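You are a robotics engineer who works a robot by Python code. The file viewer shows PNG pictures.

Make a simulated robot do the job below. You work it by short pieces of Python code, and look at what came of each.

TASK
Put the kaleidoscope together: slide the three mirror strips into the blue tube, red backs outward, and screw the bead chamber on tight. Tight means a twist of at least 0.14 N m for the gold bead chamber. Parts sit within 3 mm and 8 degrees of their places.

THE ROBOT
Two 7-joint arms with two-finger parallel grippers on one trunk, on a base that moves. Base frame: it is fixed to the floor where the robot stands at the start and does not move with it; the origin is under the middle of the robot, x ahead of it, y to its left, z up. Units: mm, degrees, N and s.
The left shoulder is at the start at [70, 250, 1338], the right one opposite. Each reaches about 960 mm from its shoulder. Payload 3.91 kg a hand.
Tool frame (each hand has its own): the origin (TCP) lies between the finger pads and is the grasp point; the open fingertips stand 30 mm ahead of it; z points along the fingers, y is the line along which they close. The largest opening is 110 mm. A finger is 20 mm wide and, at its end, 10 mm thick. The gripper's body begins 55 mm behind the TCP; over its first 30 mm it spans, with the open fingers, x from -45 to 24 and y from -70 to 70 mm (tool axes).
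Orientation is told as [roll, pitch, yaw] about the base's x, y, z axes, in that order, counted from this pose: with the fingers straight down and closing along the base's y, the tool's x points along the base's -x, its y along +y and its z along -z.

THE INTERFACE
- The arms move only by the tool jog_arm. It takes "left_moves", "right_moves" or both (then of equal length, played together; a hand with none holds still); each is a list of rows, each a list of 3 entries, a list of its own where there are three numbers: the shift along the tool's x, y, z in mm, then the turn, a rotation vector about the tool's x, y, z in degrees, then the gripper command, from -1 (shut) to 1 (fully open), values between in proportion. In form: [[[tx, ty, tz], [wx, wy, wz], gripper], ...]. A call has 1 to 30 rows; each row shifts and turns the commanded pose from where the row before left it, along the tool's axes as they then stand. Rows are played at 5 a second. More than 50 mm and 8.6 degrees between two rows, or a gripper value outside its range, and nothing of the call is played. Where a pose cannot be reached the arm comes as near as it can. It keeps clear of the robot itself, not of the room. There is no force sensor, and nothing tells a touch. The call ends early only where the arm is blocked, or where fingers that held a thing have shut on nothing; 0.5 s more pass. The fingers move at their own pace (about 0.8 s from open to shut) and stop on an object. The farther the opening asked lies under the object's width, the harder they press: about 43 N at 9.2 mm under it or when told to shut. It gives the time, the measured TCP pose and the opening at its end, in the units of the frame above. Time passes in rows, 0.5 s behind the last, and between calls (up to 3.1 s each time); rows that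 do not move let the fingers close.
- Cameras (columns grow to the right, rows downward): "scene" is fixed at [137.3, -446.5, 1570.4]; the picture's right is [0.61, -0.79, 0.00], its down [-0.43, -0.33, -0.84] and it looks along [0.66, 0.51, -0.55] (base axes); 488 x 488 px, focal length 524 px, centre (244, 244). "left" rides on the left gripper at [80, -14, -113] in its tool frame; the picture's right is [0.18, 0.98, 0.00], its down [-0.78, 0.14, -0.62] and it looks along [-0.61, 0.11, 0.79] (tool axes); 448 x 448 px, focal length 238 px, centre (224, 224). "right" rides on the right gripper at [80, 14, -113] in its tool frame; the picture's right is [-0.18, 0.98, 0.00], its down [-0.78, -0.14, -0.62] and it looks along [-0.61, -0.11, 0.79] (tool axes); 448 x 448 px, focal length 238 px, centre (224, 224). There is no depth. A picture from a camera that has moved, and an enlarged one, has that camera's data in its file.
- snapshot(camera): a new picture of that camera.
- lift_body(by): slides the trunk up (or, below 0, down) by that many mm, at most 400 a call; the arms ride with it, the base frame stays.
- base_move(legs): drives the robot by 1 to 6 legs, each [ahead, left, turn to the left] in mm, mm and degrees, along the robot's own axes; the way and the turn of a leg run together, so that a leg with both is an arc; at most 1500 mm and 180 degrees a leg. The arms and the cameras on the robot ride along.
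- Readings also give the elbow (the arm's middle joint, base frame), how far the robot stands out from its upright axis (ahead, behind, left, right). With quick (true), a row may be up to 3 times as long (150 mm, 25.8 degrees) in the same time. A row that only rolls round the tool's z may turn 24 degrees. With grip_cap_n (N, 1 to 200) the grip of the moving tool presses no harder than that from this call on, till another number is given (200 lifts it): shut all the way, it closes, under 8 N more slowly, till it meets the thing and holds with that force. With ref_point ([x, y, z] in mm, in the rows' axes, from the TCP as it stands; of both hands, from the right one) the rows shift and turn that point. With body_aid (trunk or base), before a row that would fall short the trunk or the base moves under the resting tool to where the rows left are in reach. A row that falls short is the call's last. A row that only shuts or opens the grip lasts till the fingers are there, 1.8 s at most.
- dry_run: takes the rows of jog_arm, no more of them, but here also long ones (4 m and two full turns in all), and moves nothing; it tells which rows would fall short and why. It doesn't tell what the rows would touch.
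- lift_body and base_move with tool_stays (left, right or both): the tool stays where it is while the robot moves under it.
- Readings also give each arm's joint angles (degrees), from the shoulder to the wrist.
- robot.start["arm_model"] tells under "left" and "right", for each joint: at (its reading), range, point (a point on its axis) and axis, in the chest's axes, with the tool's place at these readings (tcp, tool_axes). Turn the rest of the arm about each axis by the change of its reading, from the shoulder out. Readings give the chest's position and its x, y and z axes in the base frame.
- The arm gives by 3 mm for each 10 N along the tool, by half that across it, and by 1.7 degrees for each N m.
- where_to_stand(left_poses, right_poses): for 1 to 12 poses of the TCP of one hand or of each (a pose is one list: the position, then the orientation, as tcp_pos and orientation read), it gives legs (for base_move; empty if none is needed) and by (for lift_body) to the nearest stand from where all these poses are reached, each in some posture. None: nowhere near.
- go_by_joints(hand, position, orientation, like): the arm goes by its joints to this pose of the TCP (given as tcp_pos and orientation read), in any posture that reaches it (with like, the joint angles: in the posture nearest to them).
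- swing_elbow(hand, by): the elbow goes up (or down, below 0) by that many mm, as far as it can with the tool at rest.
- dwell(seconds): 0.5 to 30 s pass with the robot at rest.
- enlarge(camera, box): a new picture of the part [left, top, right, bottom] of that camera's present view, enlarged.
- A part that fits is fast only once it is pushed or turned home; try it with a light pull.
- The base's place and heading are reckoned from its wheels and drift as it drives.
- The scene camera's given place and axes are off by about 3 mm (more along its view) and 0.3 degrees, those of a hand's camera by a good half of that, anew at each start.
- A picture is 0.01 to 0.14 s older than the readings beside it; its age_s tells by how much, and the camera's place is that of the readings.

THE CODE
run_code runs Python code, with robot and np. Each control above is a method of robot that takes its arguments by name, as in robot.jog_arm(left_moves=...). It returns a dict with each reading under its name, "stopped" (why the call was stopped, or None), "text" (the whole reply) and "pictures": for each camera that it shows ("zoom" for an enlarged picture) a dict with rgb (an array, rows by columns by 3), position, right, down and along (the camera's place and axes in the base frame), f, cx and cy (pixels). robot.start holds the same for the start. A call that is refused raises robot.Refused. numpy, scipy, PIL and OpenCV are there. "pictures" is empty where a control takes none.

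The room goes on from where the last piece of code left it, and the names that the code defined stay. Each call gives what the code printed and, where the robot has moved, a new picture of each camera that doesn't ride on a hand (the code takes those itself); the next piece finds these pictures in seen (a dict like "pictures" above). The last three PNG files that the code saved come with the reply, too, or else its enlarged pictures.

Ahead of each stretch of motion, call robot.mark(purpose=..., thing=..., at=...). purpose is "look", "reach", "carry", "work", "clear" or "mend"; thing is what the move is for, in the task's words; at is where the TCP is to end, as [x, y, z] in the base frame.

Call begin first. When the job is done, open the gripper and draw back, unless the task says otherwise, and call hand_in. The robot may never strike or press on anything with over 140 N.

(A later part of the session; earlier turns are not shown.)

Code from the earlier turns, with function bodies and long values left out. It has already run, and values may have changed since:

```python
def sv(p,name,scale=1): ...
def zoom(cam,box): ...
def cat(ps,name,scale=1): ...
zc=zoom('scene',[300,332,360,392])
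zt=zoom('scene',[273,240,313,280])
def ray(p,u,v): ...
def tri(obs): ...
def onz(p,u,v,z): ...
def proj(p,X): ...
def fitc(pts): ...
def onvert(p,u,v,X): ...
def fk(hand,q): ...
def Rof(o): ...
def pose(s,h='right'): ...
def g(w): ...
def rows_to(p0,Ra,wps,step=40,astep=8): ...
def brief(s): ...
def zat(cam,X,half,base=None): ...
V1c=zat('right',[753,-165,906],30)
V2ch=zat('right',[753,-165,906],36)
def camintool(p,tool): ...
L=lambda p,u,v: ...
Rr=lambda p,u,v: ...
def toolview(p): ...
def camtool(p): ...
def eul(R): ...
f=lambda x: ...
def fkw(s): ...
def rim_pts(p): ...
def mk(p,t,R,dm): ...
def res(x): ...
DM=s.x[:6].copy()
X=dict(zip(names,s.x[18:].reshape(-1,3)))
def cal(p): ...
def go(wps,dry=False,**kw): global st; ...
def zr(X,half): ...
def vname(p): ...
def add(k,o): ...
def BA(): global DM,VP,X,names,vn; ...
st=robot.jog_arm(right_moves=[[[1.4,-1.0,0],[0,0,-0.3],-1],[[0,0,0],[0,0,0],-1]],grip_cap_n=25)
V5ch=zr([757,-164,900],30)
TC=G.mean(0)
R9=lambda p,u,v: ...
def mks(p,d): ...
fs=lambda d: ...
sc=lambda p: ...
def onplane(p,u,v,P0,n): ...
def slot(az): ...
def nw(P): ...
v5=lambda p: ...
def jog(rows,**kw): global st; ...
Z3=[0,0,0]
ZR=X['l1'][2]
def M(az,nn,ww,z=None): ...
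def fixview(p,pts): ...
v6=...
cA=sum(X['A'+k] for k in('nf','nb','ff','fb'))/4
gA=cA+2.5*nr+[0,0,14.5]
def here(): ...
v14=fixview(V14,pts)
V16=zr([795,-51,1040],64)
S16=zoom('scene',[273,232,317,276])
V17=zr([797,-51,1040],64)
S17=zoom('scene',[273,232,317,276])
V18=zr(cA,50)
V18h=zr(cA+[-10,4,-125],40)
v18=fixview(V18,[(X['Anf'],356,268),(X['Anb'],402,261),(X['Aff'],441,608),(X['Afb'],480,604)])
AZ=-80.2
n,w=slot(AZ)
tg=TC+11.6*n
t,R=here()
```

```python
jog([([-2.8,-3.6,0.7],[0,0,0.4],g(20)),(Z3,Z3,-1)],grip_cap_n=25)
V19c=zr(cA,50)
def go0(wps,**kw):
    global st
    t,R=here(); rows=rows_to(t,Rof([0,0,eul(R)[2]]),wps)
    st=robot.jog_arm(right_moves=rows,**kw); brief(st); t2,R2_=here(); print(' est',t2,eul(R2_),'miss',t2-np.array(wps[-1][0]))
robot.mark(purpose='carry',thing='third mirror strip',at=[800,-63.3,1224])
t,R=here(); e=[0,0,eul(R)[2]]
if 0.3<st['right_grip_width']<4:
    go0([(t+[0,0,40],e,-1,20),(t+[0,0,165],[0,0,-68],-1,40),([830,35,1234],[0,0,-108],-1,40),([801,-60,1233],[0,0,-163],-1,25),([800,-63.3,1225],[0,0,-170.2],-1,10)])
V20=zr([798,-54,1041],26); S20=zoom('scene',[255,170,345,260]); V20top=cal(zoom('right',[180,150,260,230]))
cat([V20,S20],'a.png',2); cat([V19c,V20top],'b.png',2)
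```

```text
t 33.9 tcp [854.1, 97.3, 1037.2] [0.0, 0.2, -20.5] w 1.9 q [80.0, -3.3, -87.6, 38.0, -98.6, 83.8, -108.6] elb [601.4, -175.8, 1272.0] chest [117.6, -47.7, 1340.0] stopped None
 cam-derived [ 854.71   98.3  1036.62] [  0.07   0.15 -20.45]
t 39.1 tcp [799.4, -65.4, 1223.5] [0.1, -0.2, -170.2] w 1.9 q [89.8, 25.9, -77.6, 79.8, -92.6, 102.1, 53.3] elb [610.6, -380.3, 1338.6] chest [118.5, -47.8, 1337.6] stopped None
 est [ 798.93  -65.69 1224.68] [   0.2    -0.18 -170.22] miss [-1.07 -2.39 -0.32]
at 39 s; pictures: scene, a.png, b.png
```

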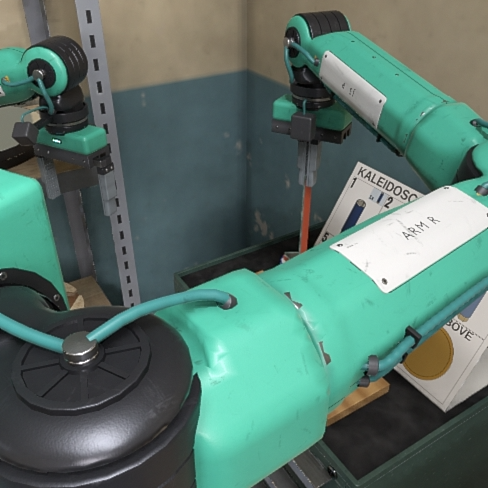

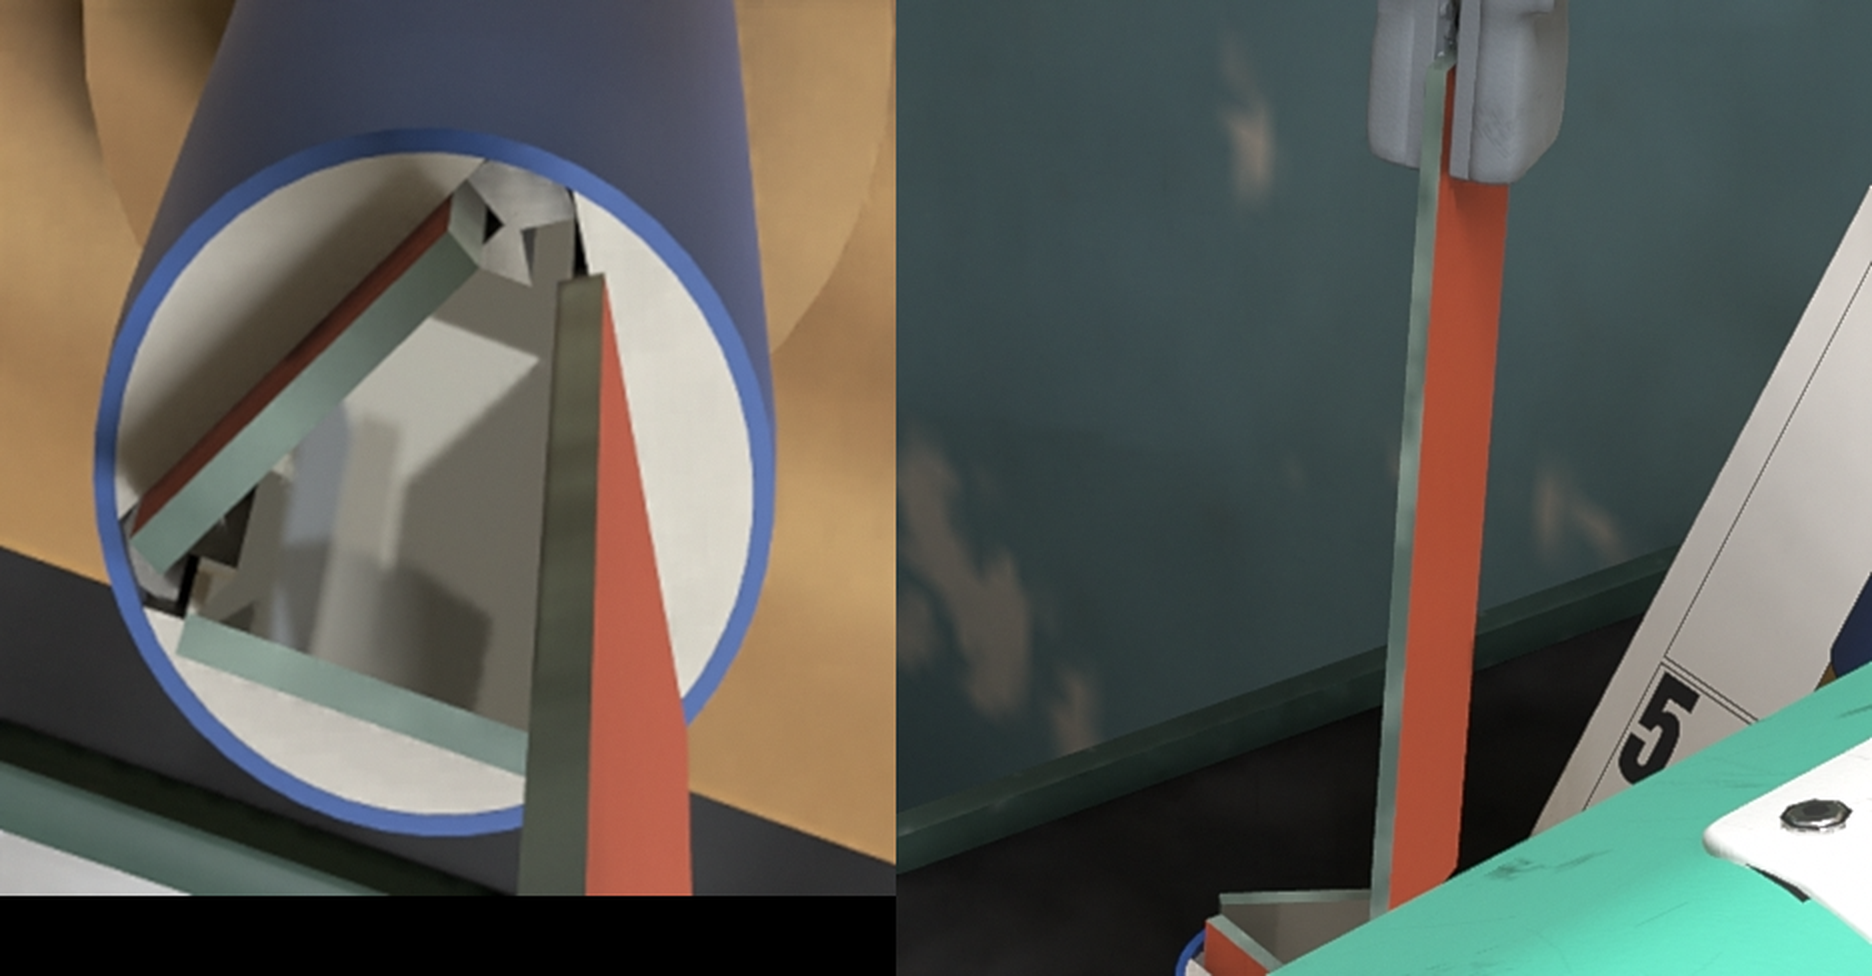

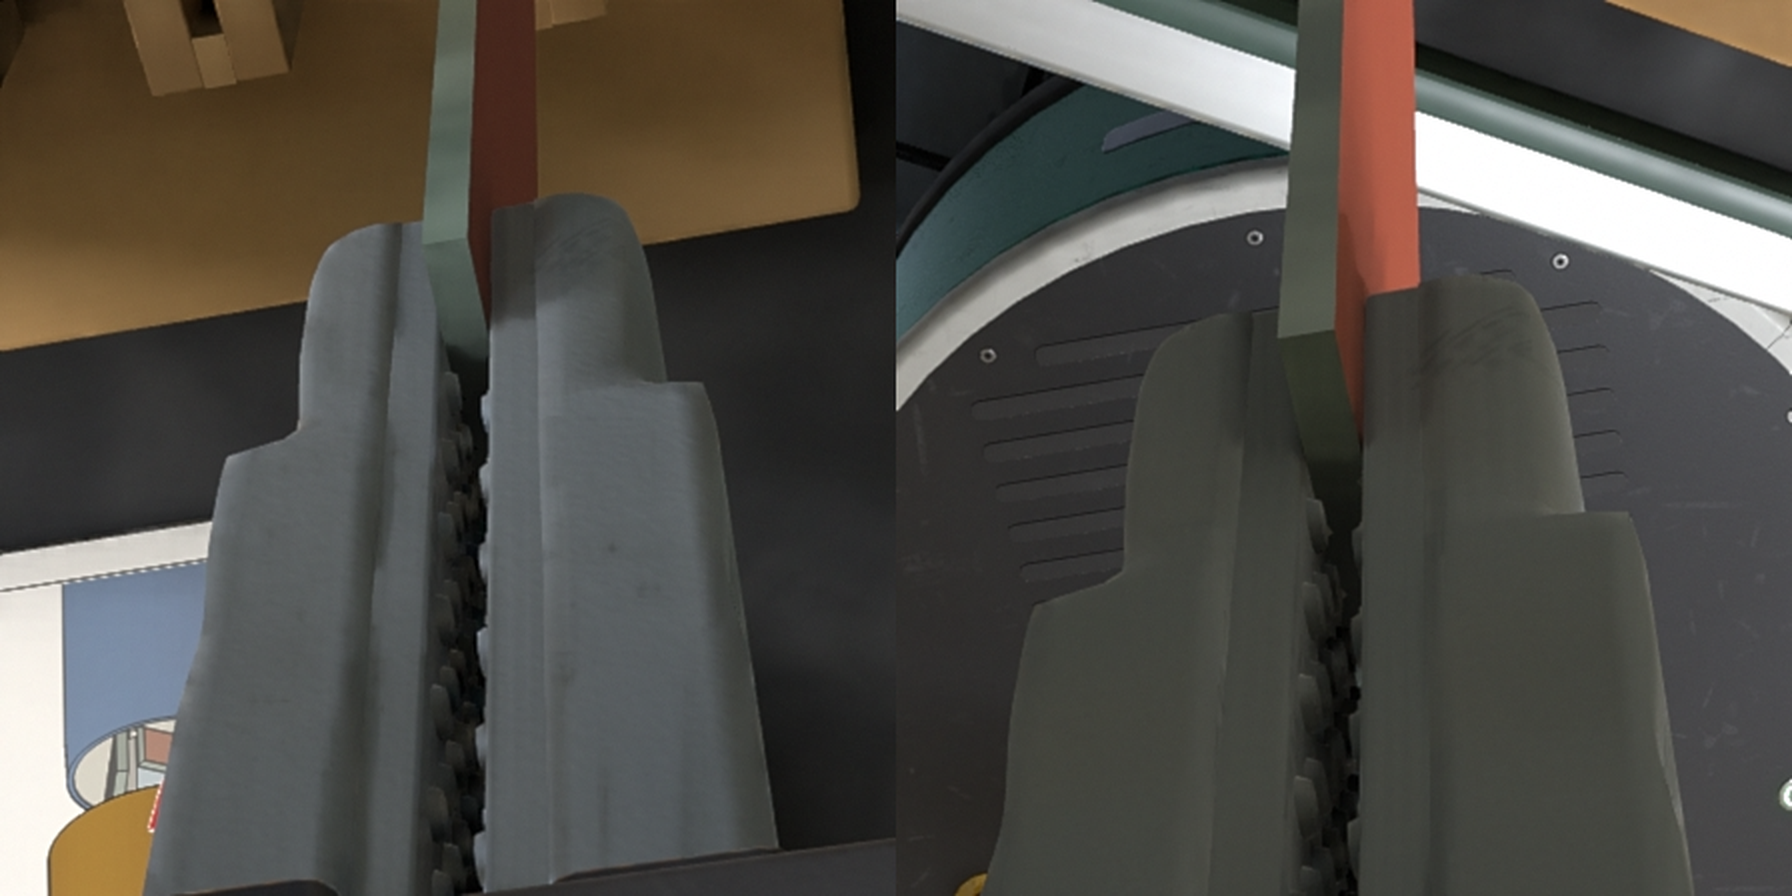

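```python
from scipy.ndimage import map_coordinates, gaussian_filter
def inner_rim(p,C=None,z=None):
    C=TC if C is None else C; z=ZR if z is None else z
    im=np.array(p['rgb']).astype(float); B=gaussian_filter((im[...,2]-im[...,0])/(im.sum(2)+30),0.6); Y=gaussian_filter(im[...,0],0.6); out=[]
    for a in np.radians(np.arange(0,360,4)):
        rr=np.linspace(19.5,25.5,121); Pn=np.c_[C[0]+rr*np.cos(a),C[1]+rr*np.sin(a),np.full(len(rr),z)]; uv=proj(p,Pn)
        if uv.min()<1 or uv.max()>im.shape[0]-2: continue
        b=map_coordinates(B,[uv[:,1]-.5,uv[:,0]-.5],order=1); y=map_coordinates(Y,[uv[:,1]-.5,uv[:,0]-.5],order=1)
        if b[0]>0.02 or b.max()<0.1 or y[0]<100: continue
        i=np.argmax(b>0.08); lo=max(i-12,1); d=-np.gradient(y); j=lo+np.argmax(d[lo:i+8]); out.append(uv[j])
    return np.array(out)
def rimfit(p,z=None):
    z=ZR if z is None else z
    uv=inner_rim(p); Pn=np.array([onz(p,u,v,z) for u,v in uv])
    for it in range(3):
        c,r_,e=fitc(Pn); Pn=Pn[np.abs(np.linalg.norm(Pn[:,:2]-c,axis=1)-r_)<max(2*e,0.1)]
    return c,r_,e,len(Pn)
print('v6',rimfit(v6),'v14',rimfit(v14),'S17',rimfit(sc(S17)),'zt',rimfit(sc(zt)))
pts=[(X['g_fr_a'],532,286),(M(AZ,9.7,15.45),520,230),(M(AZ,13.6,15.45),577,220),(M(AZ,13.75,17.65,ZR),574,190),(M(39.8,13.75,-17.65,ZR),487,158),(M(159.8,13.75,-17.65,ZR),144,606)]
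v20=fixview(V20,pts); rf=rimfit(v20); print(rf,nw(np.r_[rf[0],ZR]))
print('tcp',nw(v20['t']),eul(v20['R']))
print('slot',[nw(onz(v20,u/2,v/2,P_[2])) for P_,u,v in pts])
T_=tri([(v20,604/2,274/2),(sc(S20),(1457-896)/2,868/2)]); print('tri bottom',nw(T_[0]),T_[1])
for z in (1053,1055,1057): print(z,[nw(onz(v20,u/2,v/2,z)) for u,v in [(556,283),(604,274),(687,728)]])
vt=mk(V20top,v20['t'],v20['R'],DM)
print('top',[nw(onz(vt,(u-896)/2,v/2,v20['t'][2]-13.5)) for u,v in [(1278,339),(1336,330)]])
for ww in (-14,-12): print('scene',[nw(onplane(sc(S20),(u-896)/2,v/2,TC+ww*w,w)) for u,v in [(1446,71),(1426,70),(1391,900),(1372,900)]])
V20ch=zr([757,-164,900],36); sv(V20ch,'a.png',2)
```

```text
v6 (array([798.18, -52.06]), np.float64(22.500331521247077), np.float64(0.02554164677855842), 35) v14 (array([798.03, -51.86]), np.float64(22.49273821721845), np.float64(0.03317136005364763), 45) S17 (array([798.14, -51.95]), np.float64(22.621851641702897), np.float64(0.04937430969987861), 34) zt (array([798.2 , -51.89]), np.float64(22.519315762029922), np.float64(0.0745855638610904), 74)
view fix [ 3.62  0.97 -0.52 -0.02 -0.06 -0.18] 39.16
(array([797.92, -51.92]), np.float64(22.513363922310813), np.float64(0.03472144145681218), 60) [   0.02   -0.23 1037.43]
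tcp [  13.85    0.59 1224.95] [   0.33   -0.11 -170.42]
slot [array([   9.57,   12.01, 1036.18]), array([   9.45,   15.56, 1035.69]), array([  13.42,   15.46, 1035.69]), array([  13.68,   17.72, 1037.43]), array([   8.3 ,   20.76, 1037.43]), array([ -22.1 ,   -3.55, 1037.43])]
tri bottom [  15.76   16.36 1055.49] [0.25, 0.25]
1053 [array([  12.23,   15.76, 1053.  ]), array([  15.41,   15.72, 1053.  ]), array([  15.43,  -14.21, 1053.  ])]
1055 [array([  12.35,   16.22, 1055.  ]), array([  15.5 ,   16.18, 1055.  ]), array([  15.53,  -13.54, 1055.  ])]
1057 [array([  12.47,   16.68, 1057.  ]), array([  15.6 ,   16.64, 1057.  ]), array([  15.62,  -12.87, 1057.  ])]
top [array([  11.93,   16.86, 1211.45]), array([  15.06,   16.8 , 1211.45])]
scene [array([  15.2 ,  -14.  , 1212.47]), array([  12.12,  -14.  , 1211.93]), array([  16.15,  -14.  , 1067.41]), array([  12.96,  -14.  , 1066.39])]
scene [array([  14.47,  -12.  , 1211.45]), array([  11.37,  -12.  , 1210.91]), array([  15.42,  -12.  , 1065.98]), array([  12.21,  -12.  , 1064.96])]
at 39 s; pictures: a.png
```

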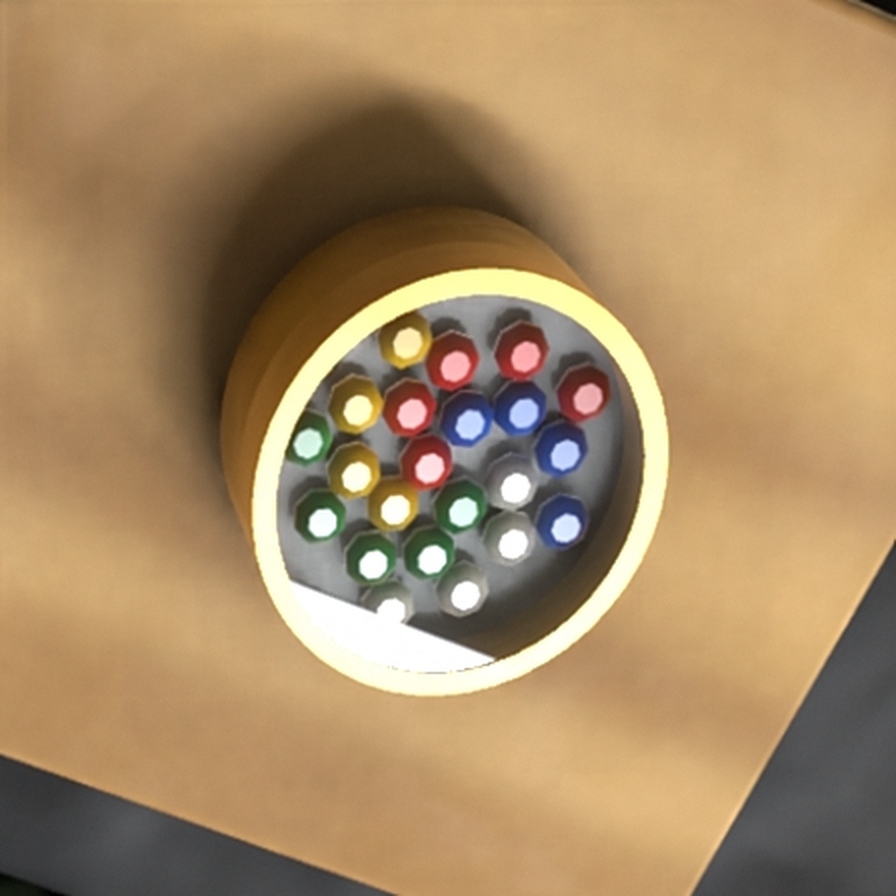

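```python
robot.mark(purpose='carry',thing='third mirror strip',at=[800,-63.3,1210.5])
jog([([-1.4,-2.4,4],Z3,-1),([0,0,6],Z3,-1),([0,0,4.5],Z3,-1)])
V21=zr([798,-53,1038],26); S21=zoom('scene',[275,232,319,276]); cat([V21,S21],'a.png',2)
```

```text
t 40.0 tcp [796.7, -62.5, 1210.0] [0.1, -0.1, -170.2] w 1.9 q [88.7, 26.0, -78.0, 80.5, -93.3, 101.0, 53.7] elb [611.2, -378.9, 1336.3] chest [118.6, -47.8, 1337.6] stopped None
 cam-derived [ 797.28  -63.   1210.28] [   0.15   -0.12 -170.16]
at 40 s; pictures: scene, a.png
```

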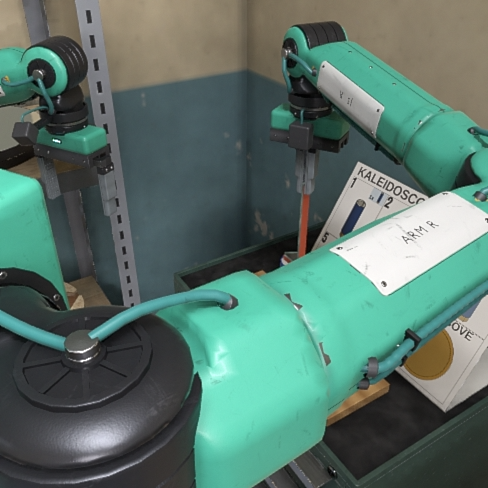

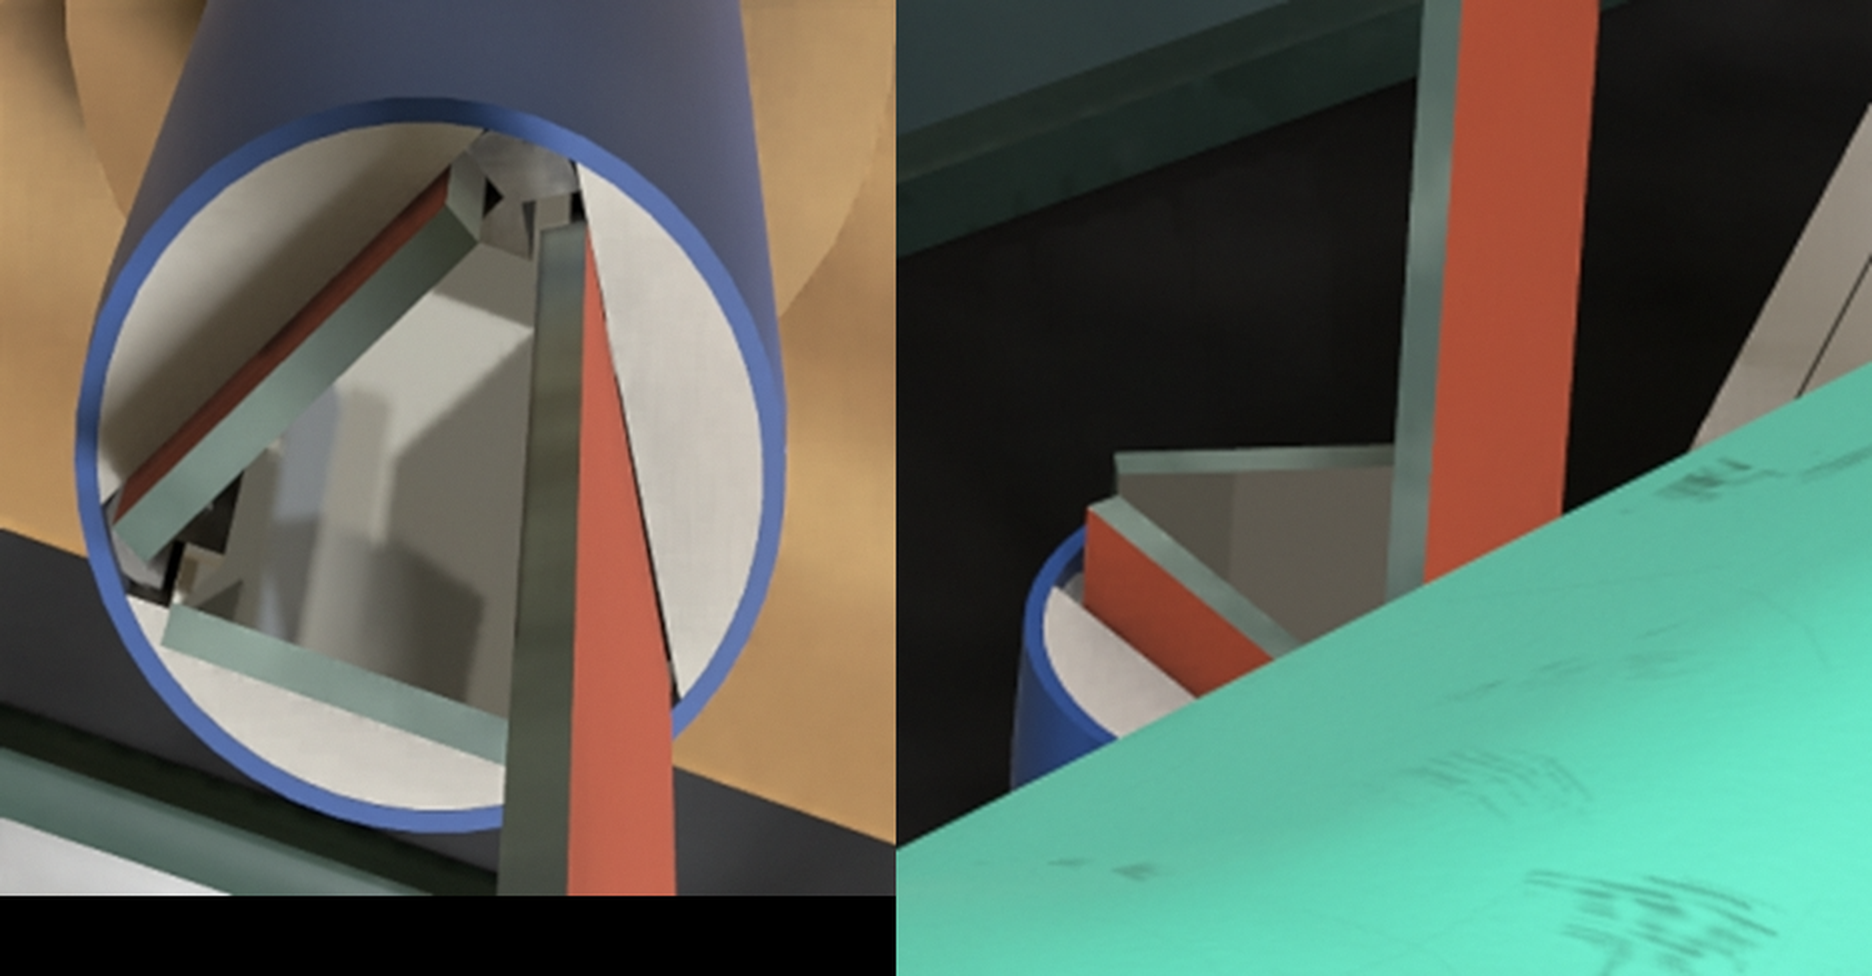

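```python
pts=[(M(AZ,9.6,11.9),532,260),(M(AZ,9.55,15.5),520,202),(M(AZ,13.5,15.45),580,191),(M(AZ,13.7,17.7,ZR),577,161),(M(39.8,13.75,-17.65,ZR),487,127),(M(159.8,14.0,-17.5,ZR),126,594),(M(AZ,13.7,-17.8,ZR),681,693)]
v21=fixview(V21,pts); rf=rimfit(v21); print(rf,nw(np.r_[rf[0],ZR]))
print('tcp',nw(v21['t']),eul(v21['R']))
print('slot',[nw(onz(v21,u/2,v/2,P_[2])) for P_,u,v in pts],nw(onz(v21,671/2,661/2,TC[2])))
for z in (1040,1041,1042): print(z,[nw(onz(v21,u/2,v/2,z)) for u,v in [(540,232),(587,222),(670,677)]])
for ww in (-15.5,): print('scene',[nw(onplane(sc(S21),(u-896)/2,v/2,TC+ww*w,w)) for u,v in [(1425,570),(1388,570)]],nw(onplane(sc(S21),(1563-896)/2,505/2,TC+(ww+30)*w,w)))
```

```text
view fix [ 2.54 -0.26  0.37 -0.04 -0.   -0.25] 35.6
(array([797.81, -51.96]), np.float64(22.500778386677645), np.float64(0.029528725476758597), 58) [   0.04   -0.36 1037.43]
tcp [  12.32   -0.85 1210.53] [   0.25   -0.15 -170.37]
slot [array([   9.5 ,   11.88, 1035.69]), array([   9.44,   15.52, 1035.69]), array([  13.43,   15.45, 1035.69]), array([  13.67,   17.64, 1037.43]), array([   8.36,   20.7 , 1037.43]), array([ -22.15,   -3.66, 1037.43]), array([  14.2 ,  -17.44, 1037.43])] [  13.83  -15.7  1035.69]
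1040 [array([  10.62,   14.47, 1040.  ]), array([  13.73,   14.5 , 1040.  ]), array([  13.77,  -15.34, 1040.  ])]
1041 [array([  10.68,   14.71, 1041.  ]), array([  13.78,   14.74, 1041.  ]), array([  13.82,  -15.01, 1041.  ])]
1042 [array([  10.74,   14.94, 1042.  ]), array([  13.83,   14.97, 1042.  ]), array([  13.87,  -14.67, 1042.  ])]
scene [array([  14.06,  -15.5 , 1057.8 ]), array([  10.99,  -15.5 , 1056.81])] [  14.29   14.5  1045.91]
at 40 s; pictures: none, as the robot has not moved
```

```python
robot.mark(purpose='work',thing='third mirror strip',at=[799.5,-63,1200])
jog([([0,-0.7,1.2],[0,0,-0.4],-1),([0,0,1.3],Z3,-1),([0,0,2],Z3,-1),([0,0,2.5],Z3,-1),([0,0,3],Z3,-1)])
V22=zr([798,-53,1038],26); S22=zoom('scene',[255,170,345,260]); cat([V22,S22],'a.png',2)
```

```text
t 41.4 tcp [797.2, -60.7, 1203.5] [0.1, -0.1, -170.2] w 1.9 q [88.1, 25.9, -78.3, 80.4, -93.7, 100.4, 53.7] elb [610.6, -381.4, 1329.8] chest [117.6, -48.0, 1338.9] stopped None
 cam-derived [ 797.61  -61.52 1203.52] [   0.19   -0.09 -170.15]
at 41 s; pictures: scene, a.png
```

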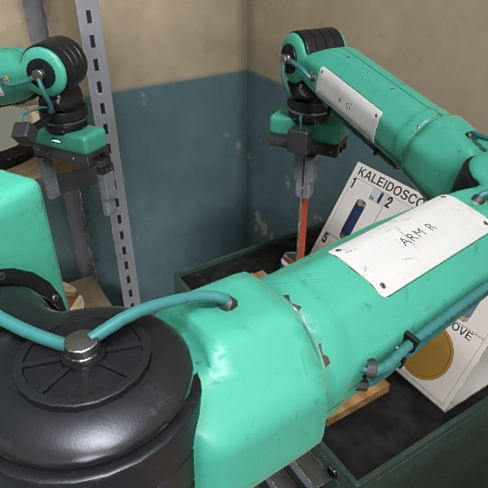

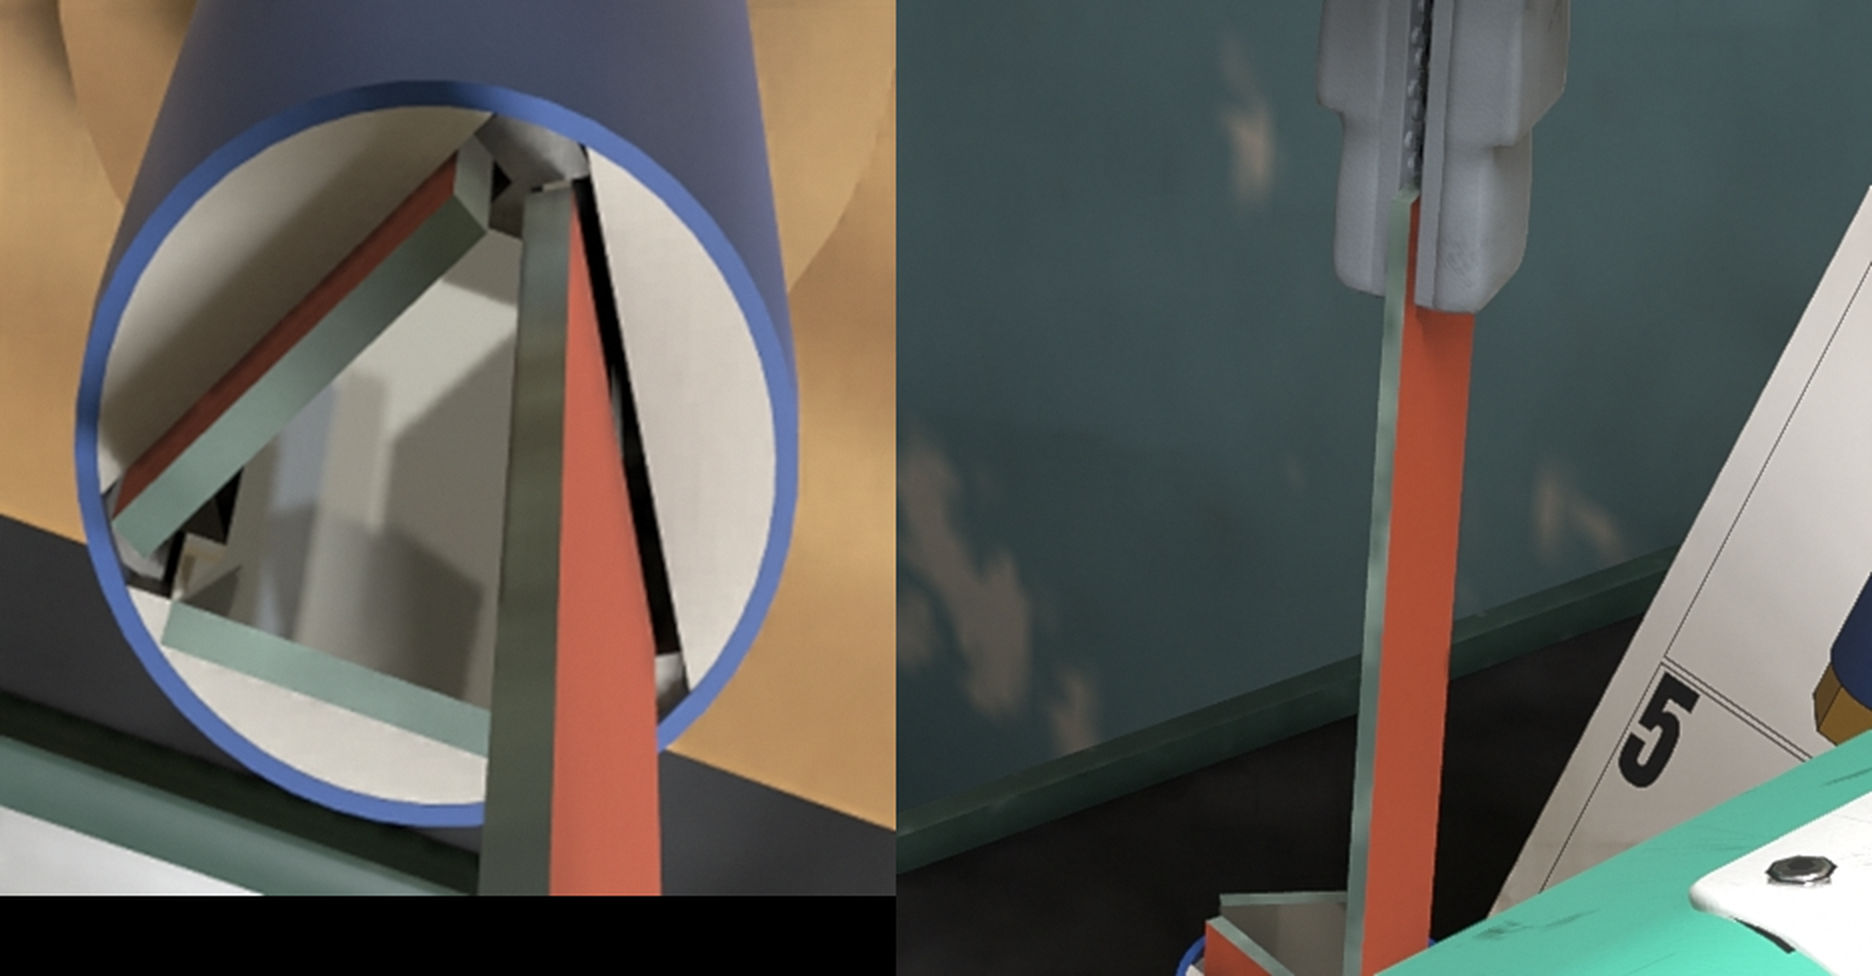

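```python
pts=[(M(AZ,13.5,15.45),590,176),(M(AZ,13.7,17.7,ZR),586,144),(M(39.8,13.75,-17.65,ZR),494,112),(M(159.8,14.0,-17.5,ZR),126,586),(M(AZ,14.1,-17.5,ZR),692,688),(M(AZ,13.83,-15.7),681,652)]
v22=fixview(V22,pts); print([nw(onz(v22,u/2,v/2,1035.5)) for u,v in [(523,196),(572,187),(655,657)]])
robot.mark(purpose='mend',thing='third mirror strip',at=[798,-63,1204.5])
jog([([0,0,-3.8],Z3,-1),([0,1.4,0],Z3,-1)])
V23=zr([798,-53,1038],26); S23=zoom('scene',[255,170,345,260]); cat([V23,S23],'a.png',2)
```

```text
view fix [ 1.74  0.51  0.39 -0.02 -0.01 -0.21] 17.63
[array([   8.95,   15.06, 1035.5 ]), array([  12.15,   15.01, 1035.5 ]), array([  12.04,  -15.57, 1035.5 ])]
t 42.1 tcp [797.7, -63.0, 1203.7] [0.1, -0.1, -170.2] w 1.9 q [88.3, 26.1, -78.2, 80.5, -93.6, 100.6, 53.5] elb [611.6, -380.4, 1331.3] chest [118.5, -48.9, 1337.9] stopped None
 cam-derived [ 798.26  -63.28 1204.79] [   0.17   -0.07 -170.18]
at 42 s; pictures: scene, a.png
```

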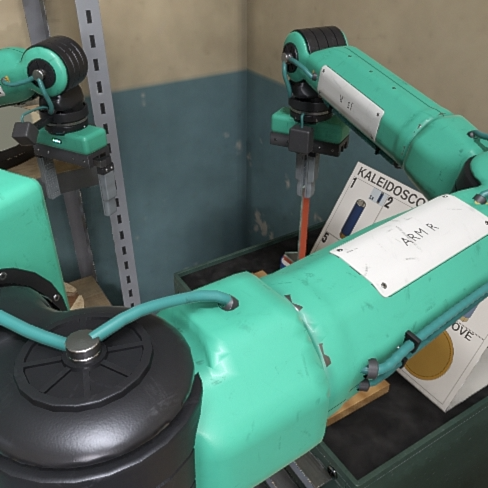

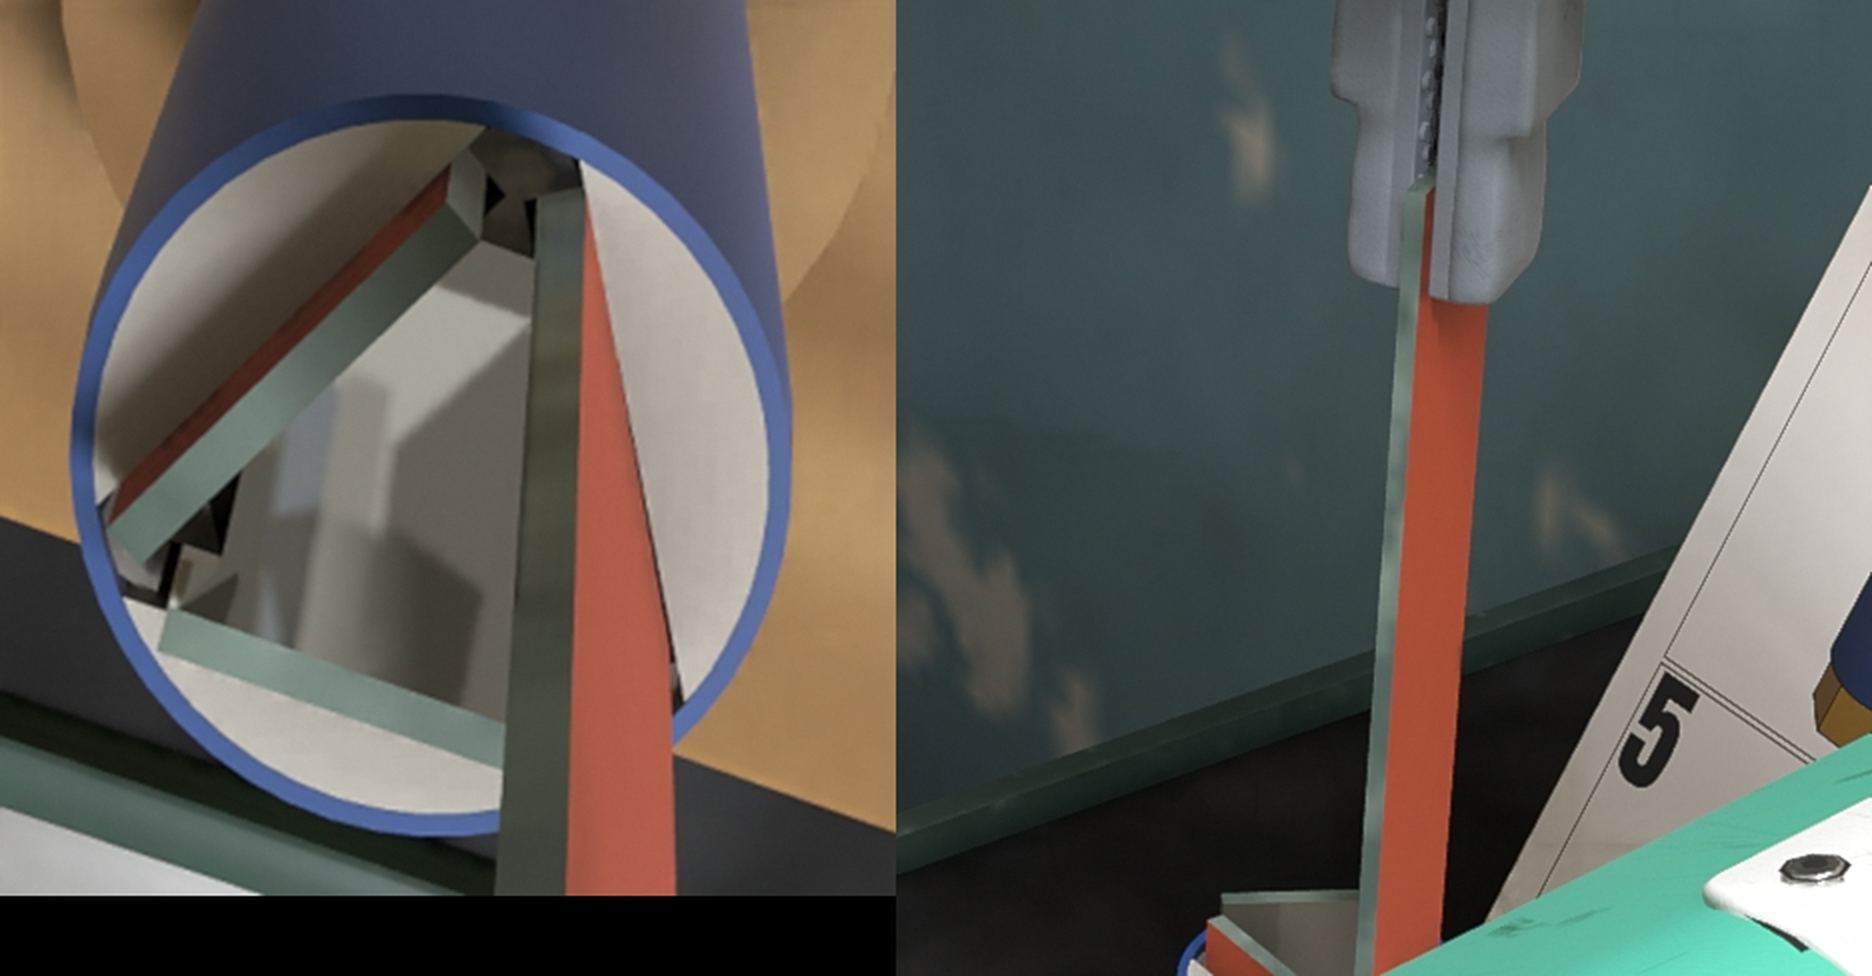

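```python
pts=[(M(AZ,13.7,17.7,ZR),580,160),(M(39.8,13.75,-17.65,ZR),487,126),(M(159.8,14.0,-17.5,ZR),122,597),(M(AZ,14.1,-17.5,ZR),685,698),(M(AZ,9.5,15.5),523,201)]
v23=fixview(V23,pts); E=[nw(onz(v23,u/2,v/2,1035.3)) for u,v in [(536,197),(584,187),(670,655)]]; print(E)
robot.mark(purpose='work',thing='third mirror strip',at=[799,-63,1198])
jog([([-0.15,-0.1,1.5],Z3,-1),([0,0,2],Z3,-1),([0,0,2.5],Z3,-1)])
V24=zr([798,-53,1038],26); S24=zoom('scene',[255,170,345,260]); cat([V24,S24],'a.png',2)
```

```text
view fix [ 2.04 -0.02 -0.39 -0.02 -0.02 -0.14] 10.5
[array([  10.37,   15.62, 1035.3 ]), array([  13.53,   15.64, 1035.3 ]), array([  13.64,  -15.02, 1035.3 ])]
t 43.0 tcp [798.5, -63.2, 1198.3] [0.1, -0.2, -170.2] w 1.9 q [87.8, 26.2, -78.4, 80.6, -93.9, 100.1, 53.5] elb [609.8, -382.5, 1325.9] chest [118.6, -48.8, 1338.0] stopped None
 cam-derived [ 799.14  -64.12 1198.09] [   0.21   -0.16 -170.19]
at 43 s; pictures: scene, a.png
```

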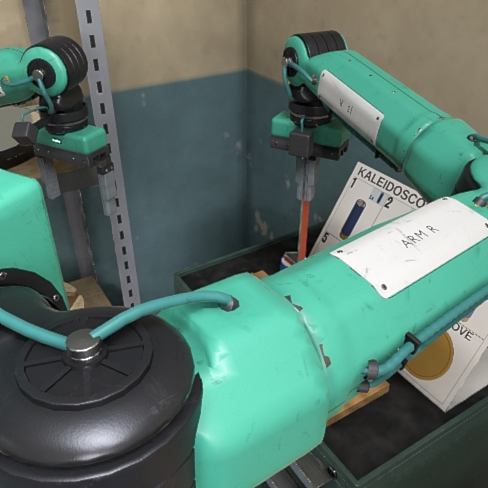

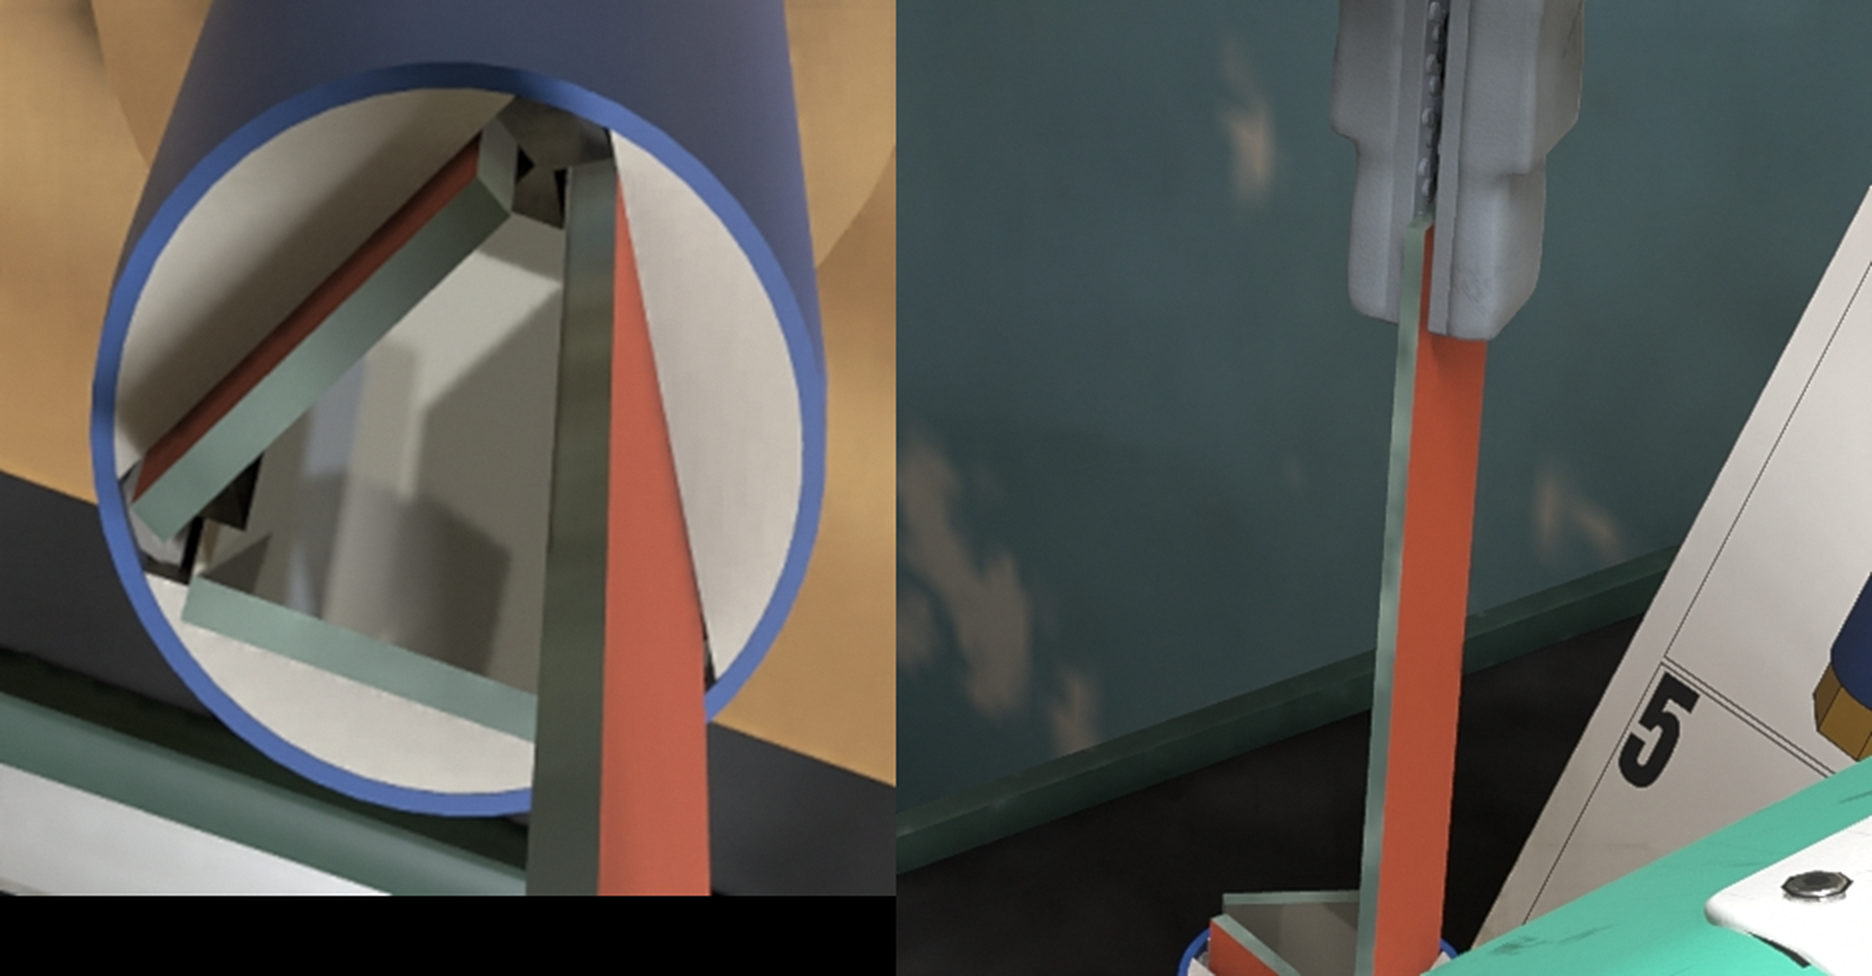

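```python
robot.mark(purpose='work',thing='third mirror strip',at=[799,-63,1080])
jog([([-0.2,-0.3,6],Z3,-1),([-0.2,-0.3,9],Z3,-1)]+[([0,0,13.4],Z3,-1)]*7+[([0,0,6],Z3,-1),([0,0,3],Z3,-1)])
V25=zr([798,-53,1040],64); S25=zoom('scene',[273,232,317,276]); cat([V25,S25],'a.png',2)
V25ch=zr([757,-164,900],50); sv(V25ch,'b.png',2)
```

```text
t 45.5 tcp [795.9, -63.6, 1079.9] [0.2, 0.0, -170.2] w 1.9 q [79.0, 26.5, -82.5, 80.6, -100.3, 90.9, 53.0] elb [606.3, -383.2, 1270.5] chest [118.6, -48.9, 1338.0] stopped None
 cam-derived [ 796.9   -63.99 1080.17] [   0.26   -0.07 -170.17]
at 46 s; pictures: scene, a.png, b.png
```

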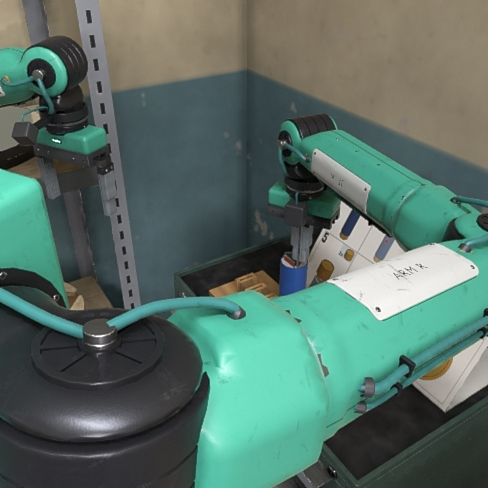

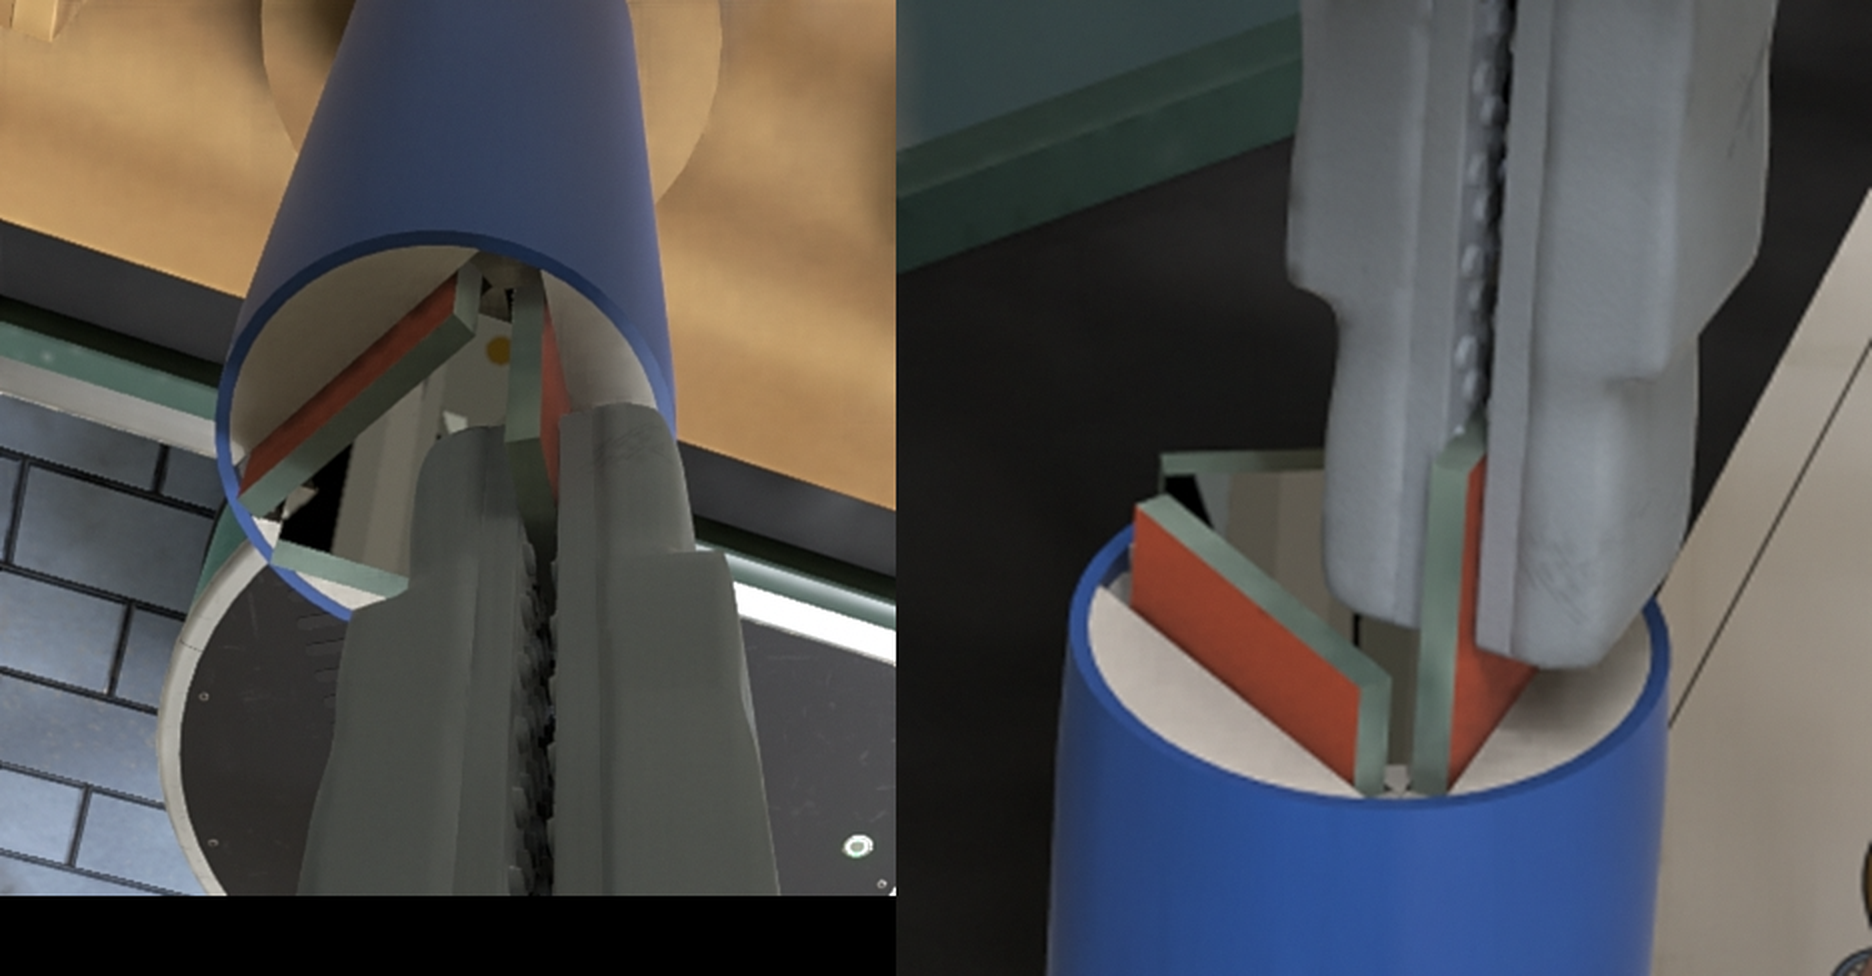

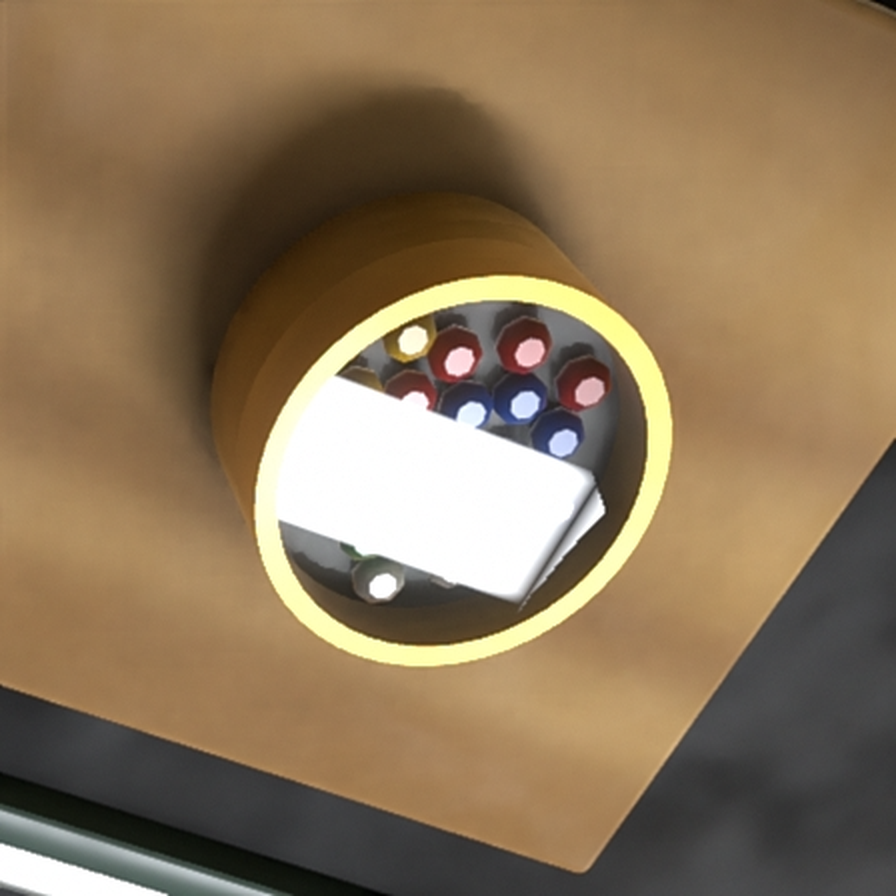

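```python
robot.mark(purpose='clear',thing='third mirror strip',at=[799,-63,1080])
jog([(Z3,Z3,g(24))])
V26=zr([798,-53,1040],64); S26=zoom('scene',[273,232,317,276]); cat([V26,S26],'a.png',2)
rims={'V1':(mk(V1c,*VP['V1'],DM),[(194,468),(215,365),(290,265),(370,222),(440,214),(520,232),(600,290),(650,370),(668,465),(640,590),(560,682),(430,724),(310,688),(225,590)],0),
'V5':(mk(V5ch,*VP['V5'],DM),[(1093,420),(1120,325),(1200,250),(1305,227),(1420,256),(1520,340),(1577,490),(1550,600),(1470,678),(1365,697),(1250,668),(1150,585)],896),
'V2':(mk(V2ch,*VP['V2'],DM),[(1056,355),(1085,262),(1160,204),(1245,189),(1400,232),(1530,328),(1620,450),(1644,550),(1600,662),(1450,714),(1300,678),(1170,590),(1085,470)],896),
'S':(sc(zc),[(236,375),(270,285),(370,212),(480,194),(620,220),(730,292),(782,410),(740,510),(640,572),(540,583),(400,556),(285,478)],0)}
for z in (900,903,906):
    print(z,[(k,)+tuple(np.round(np.r_[c,r_,e],2)) for k,(p,uv,o) in rims.items() for c,r_,e in [fitc([onz(p,(u-o)/2,v/2,z) for u,v in uv])]].__repr__().replace('np.float64',''))
for z in (863,865,867): print('bottom',z,fitc([onz(sc(zc),u/2,v/2,z) for u,v in [(214,620),(245,710),(330,790),(420,825),(510,835),(600,820),(690,770),(735,700)]]))
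```

```text
t 46.1 tcp [796.3, -63.5, 1079.9] [0.2, -0.1, -170.2] w 23.8 q [79.0, 26.4, -82.5, 80.4, -100.3, 90.9, 53.0] elb [605.5, -383.3, 1270.8] chest [118.5, -48.8, 1338.0] stopped None
 cam-derived [ 797.45  -63.96 1080.18] [   0.27   -0.1  -170.13]
900 [('V1', (757.31), (-164.6), (29.46), (0.41)), ('V5', (756.12), (-167.35), (29.57), (0.11)), ('V2', (756.58), (-168.91), (29.3), (0.44)), ('S', (760.78), (-163.2), (29.38), (0.36))]
903 [('V1', (756.62), (-164.77), (29.27), (0.4)), ('V5', (756.21), (-166.0), (29.36), (0.11)), ('V2', (756.43), (-166.66), (29.0), (0.44)), ('S', (757.99), (-164.46), (29.25), (0.36))]
906 [('V1', (755.92), (-164.93), (29.08), (0.4)), ('V5', (756.29), (-164.66), (29.15), (0.11)), ('V2', (756.28), (-164.41), (28.71), (0.43)), ('S', (755.2), (-165.73), (29.12), (0.36))]
bottom 863 (array([ 758.68, -163.66]), np.float64(28.88200377331223), np.float64(0.22518009886559798))
bottom 865 (array([ 756.92, -164.46]), np.float64(28.800775182090156), np.float64(0.22454679577680706))
bottom 867 (array([ 755.17, -165.26]), np.float64(28.719546590856993), np.float64(0.22391349268811298))
at 46 s; pictures: scene, a.png
```

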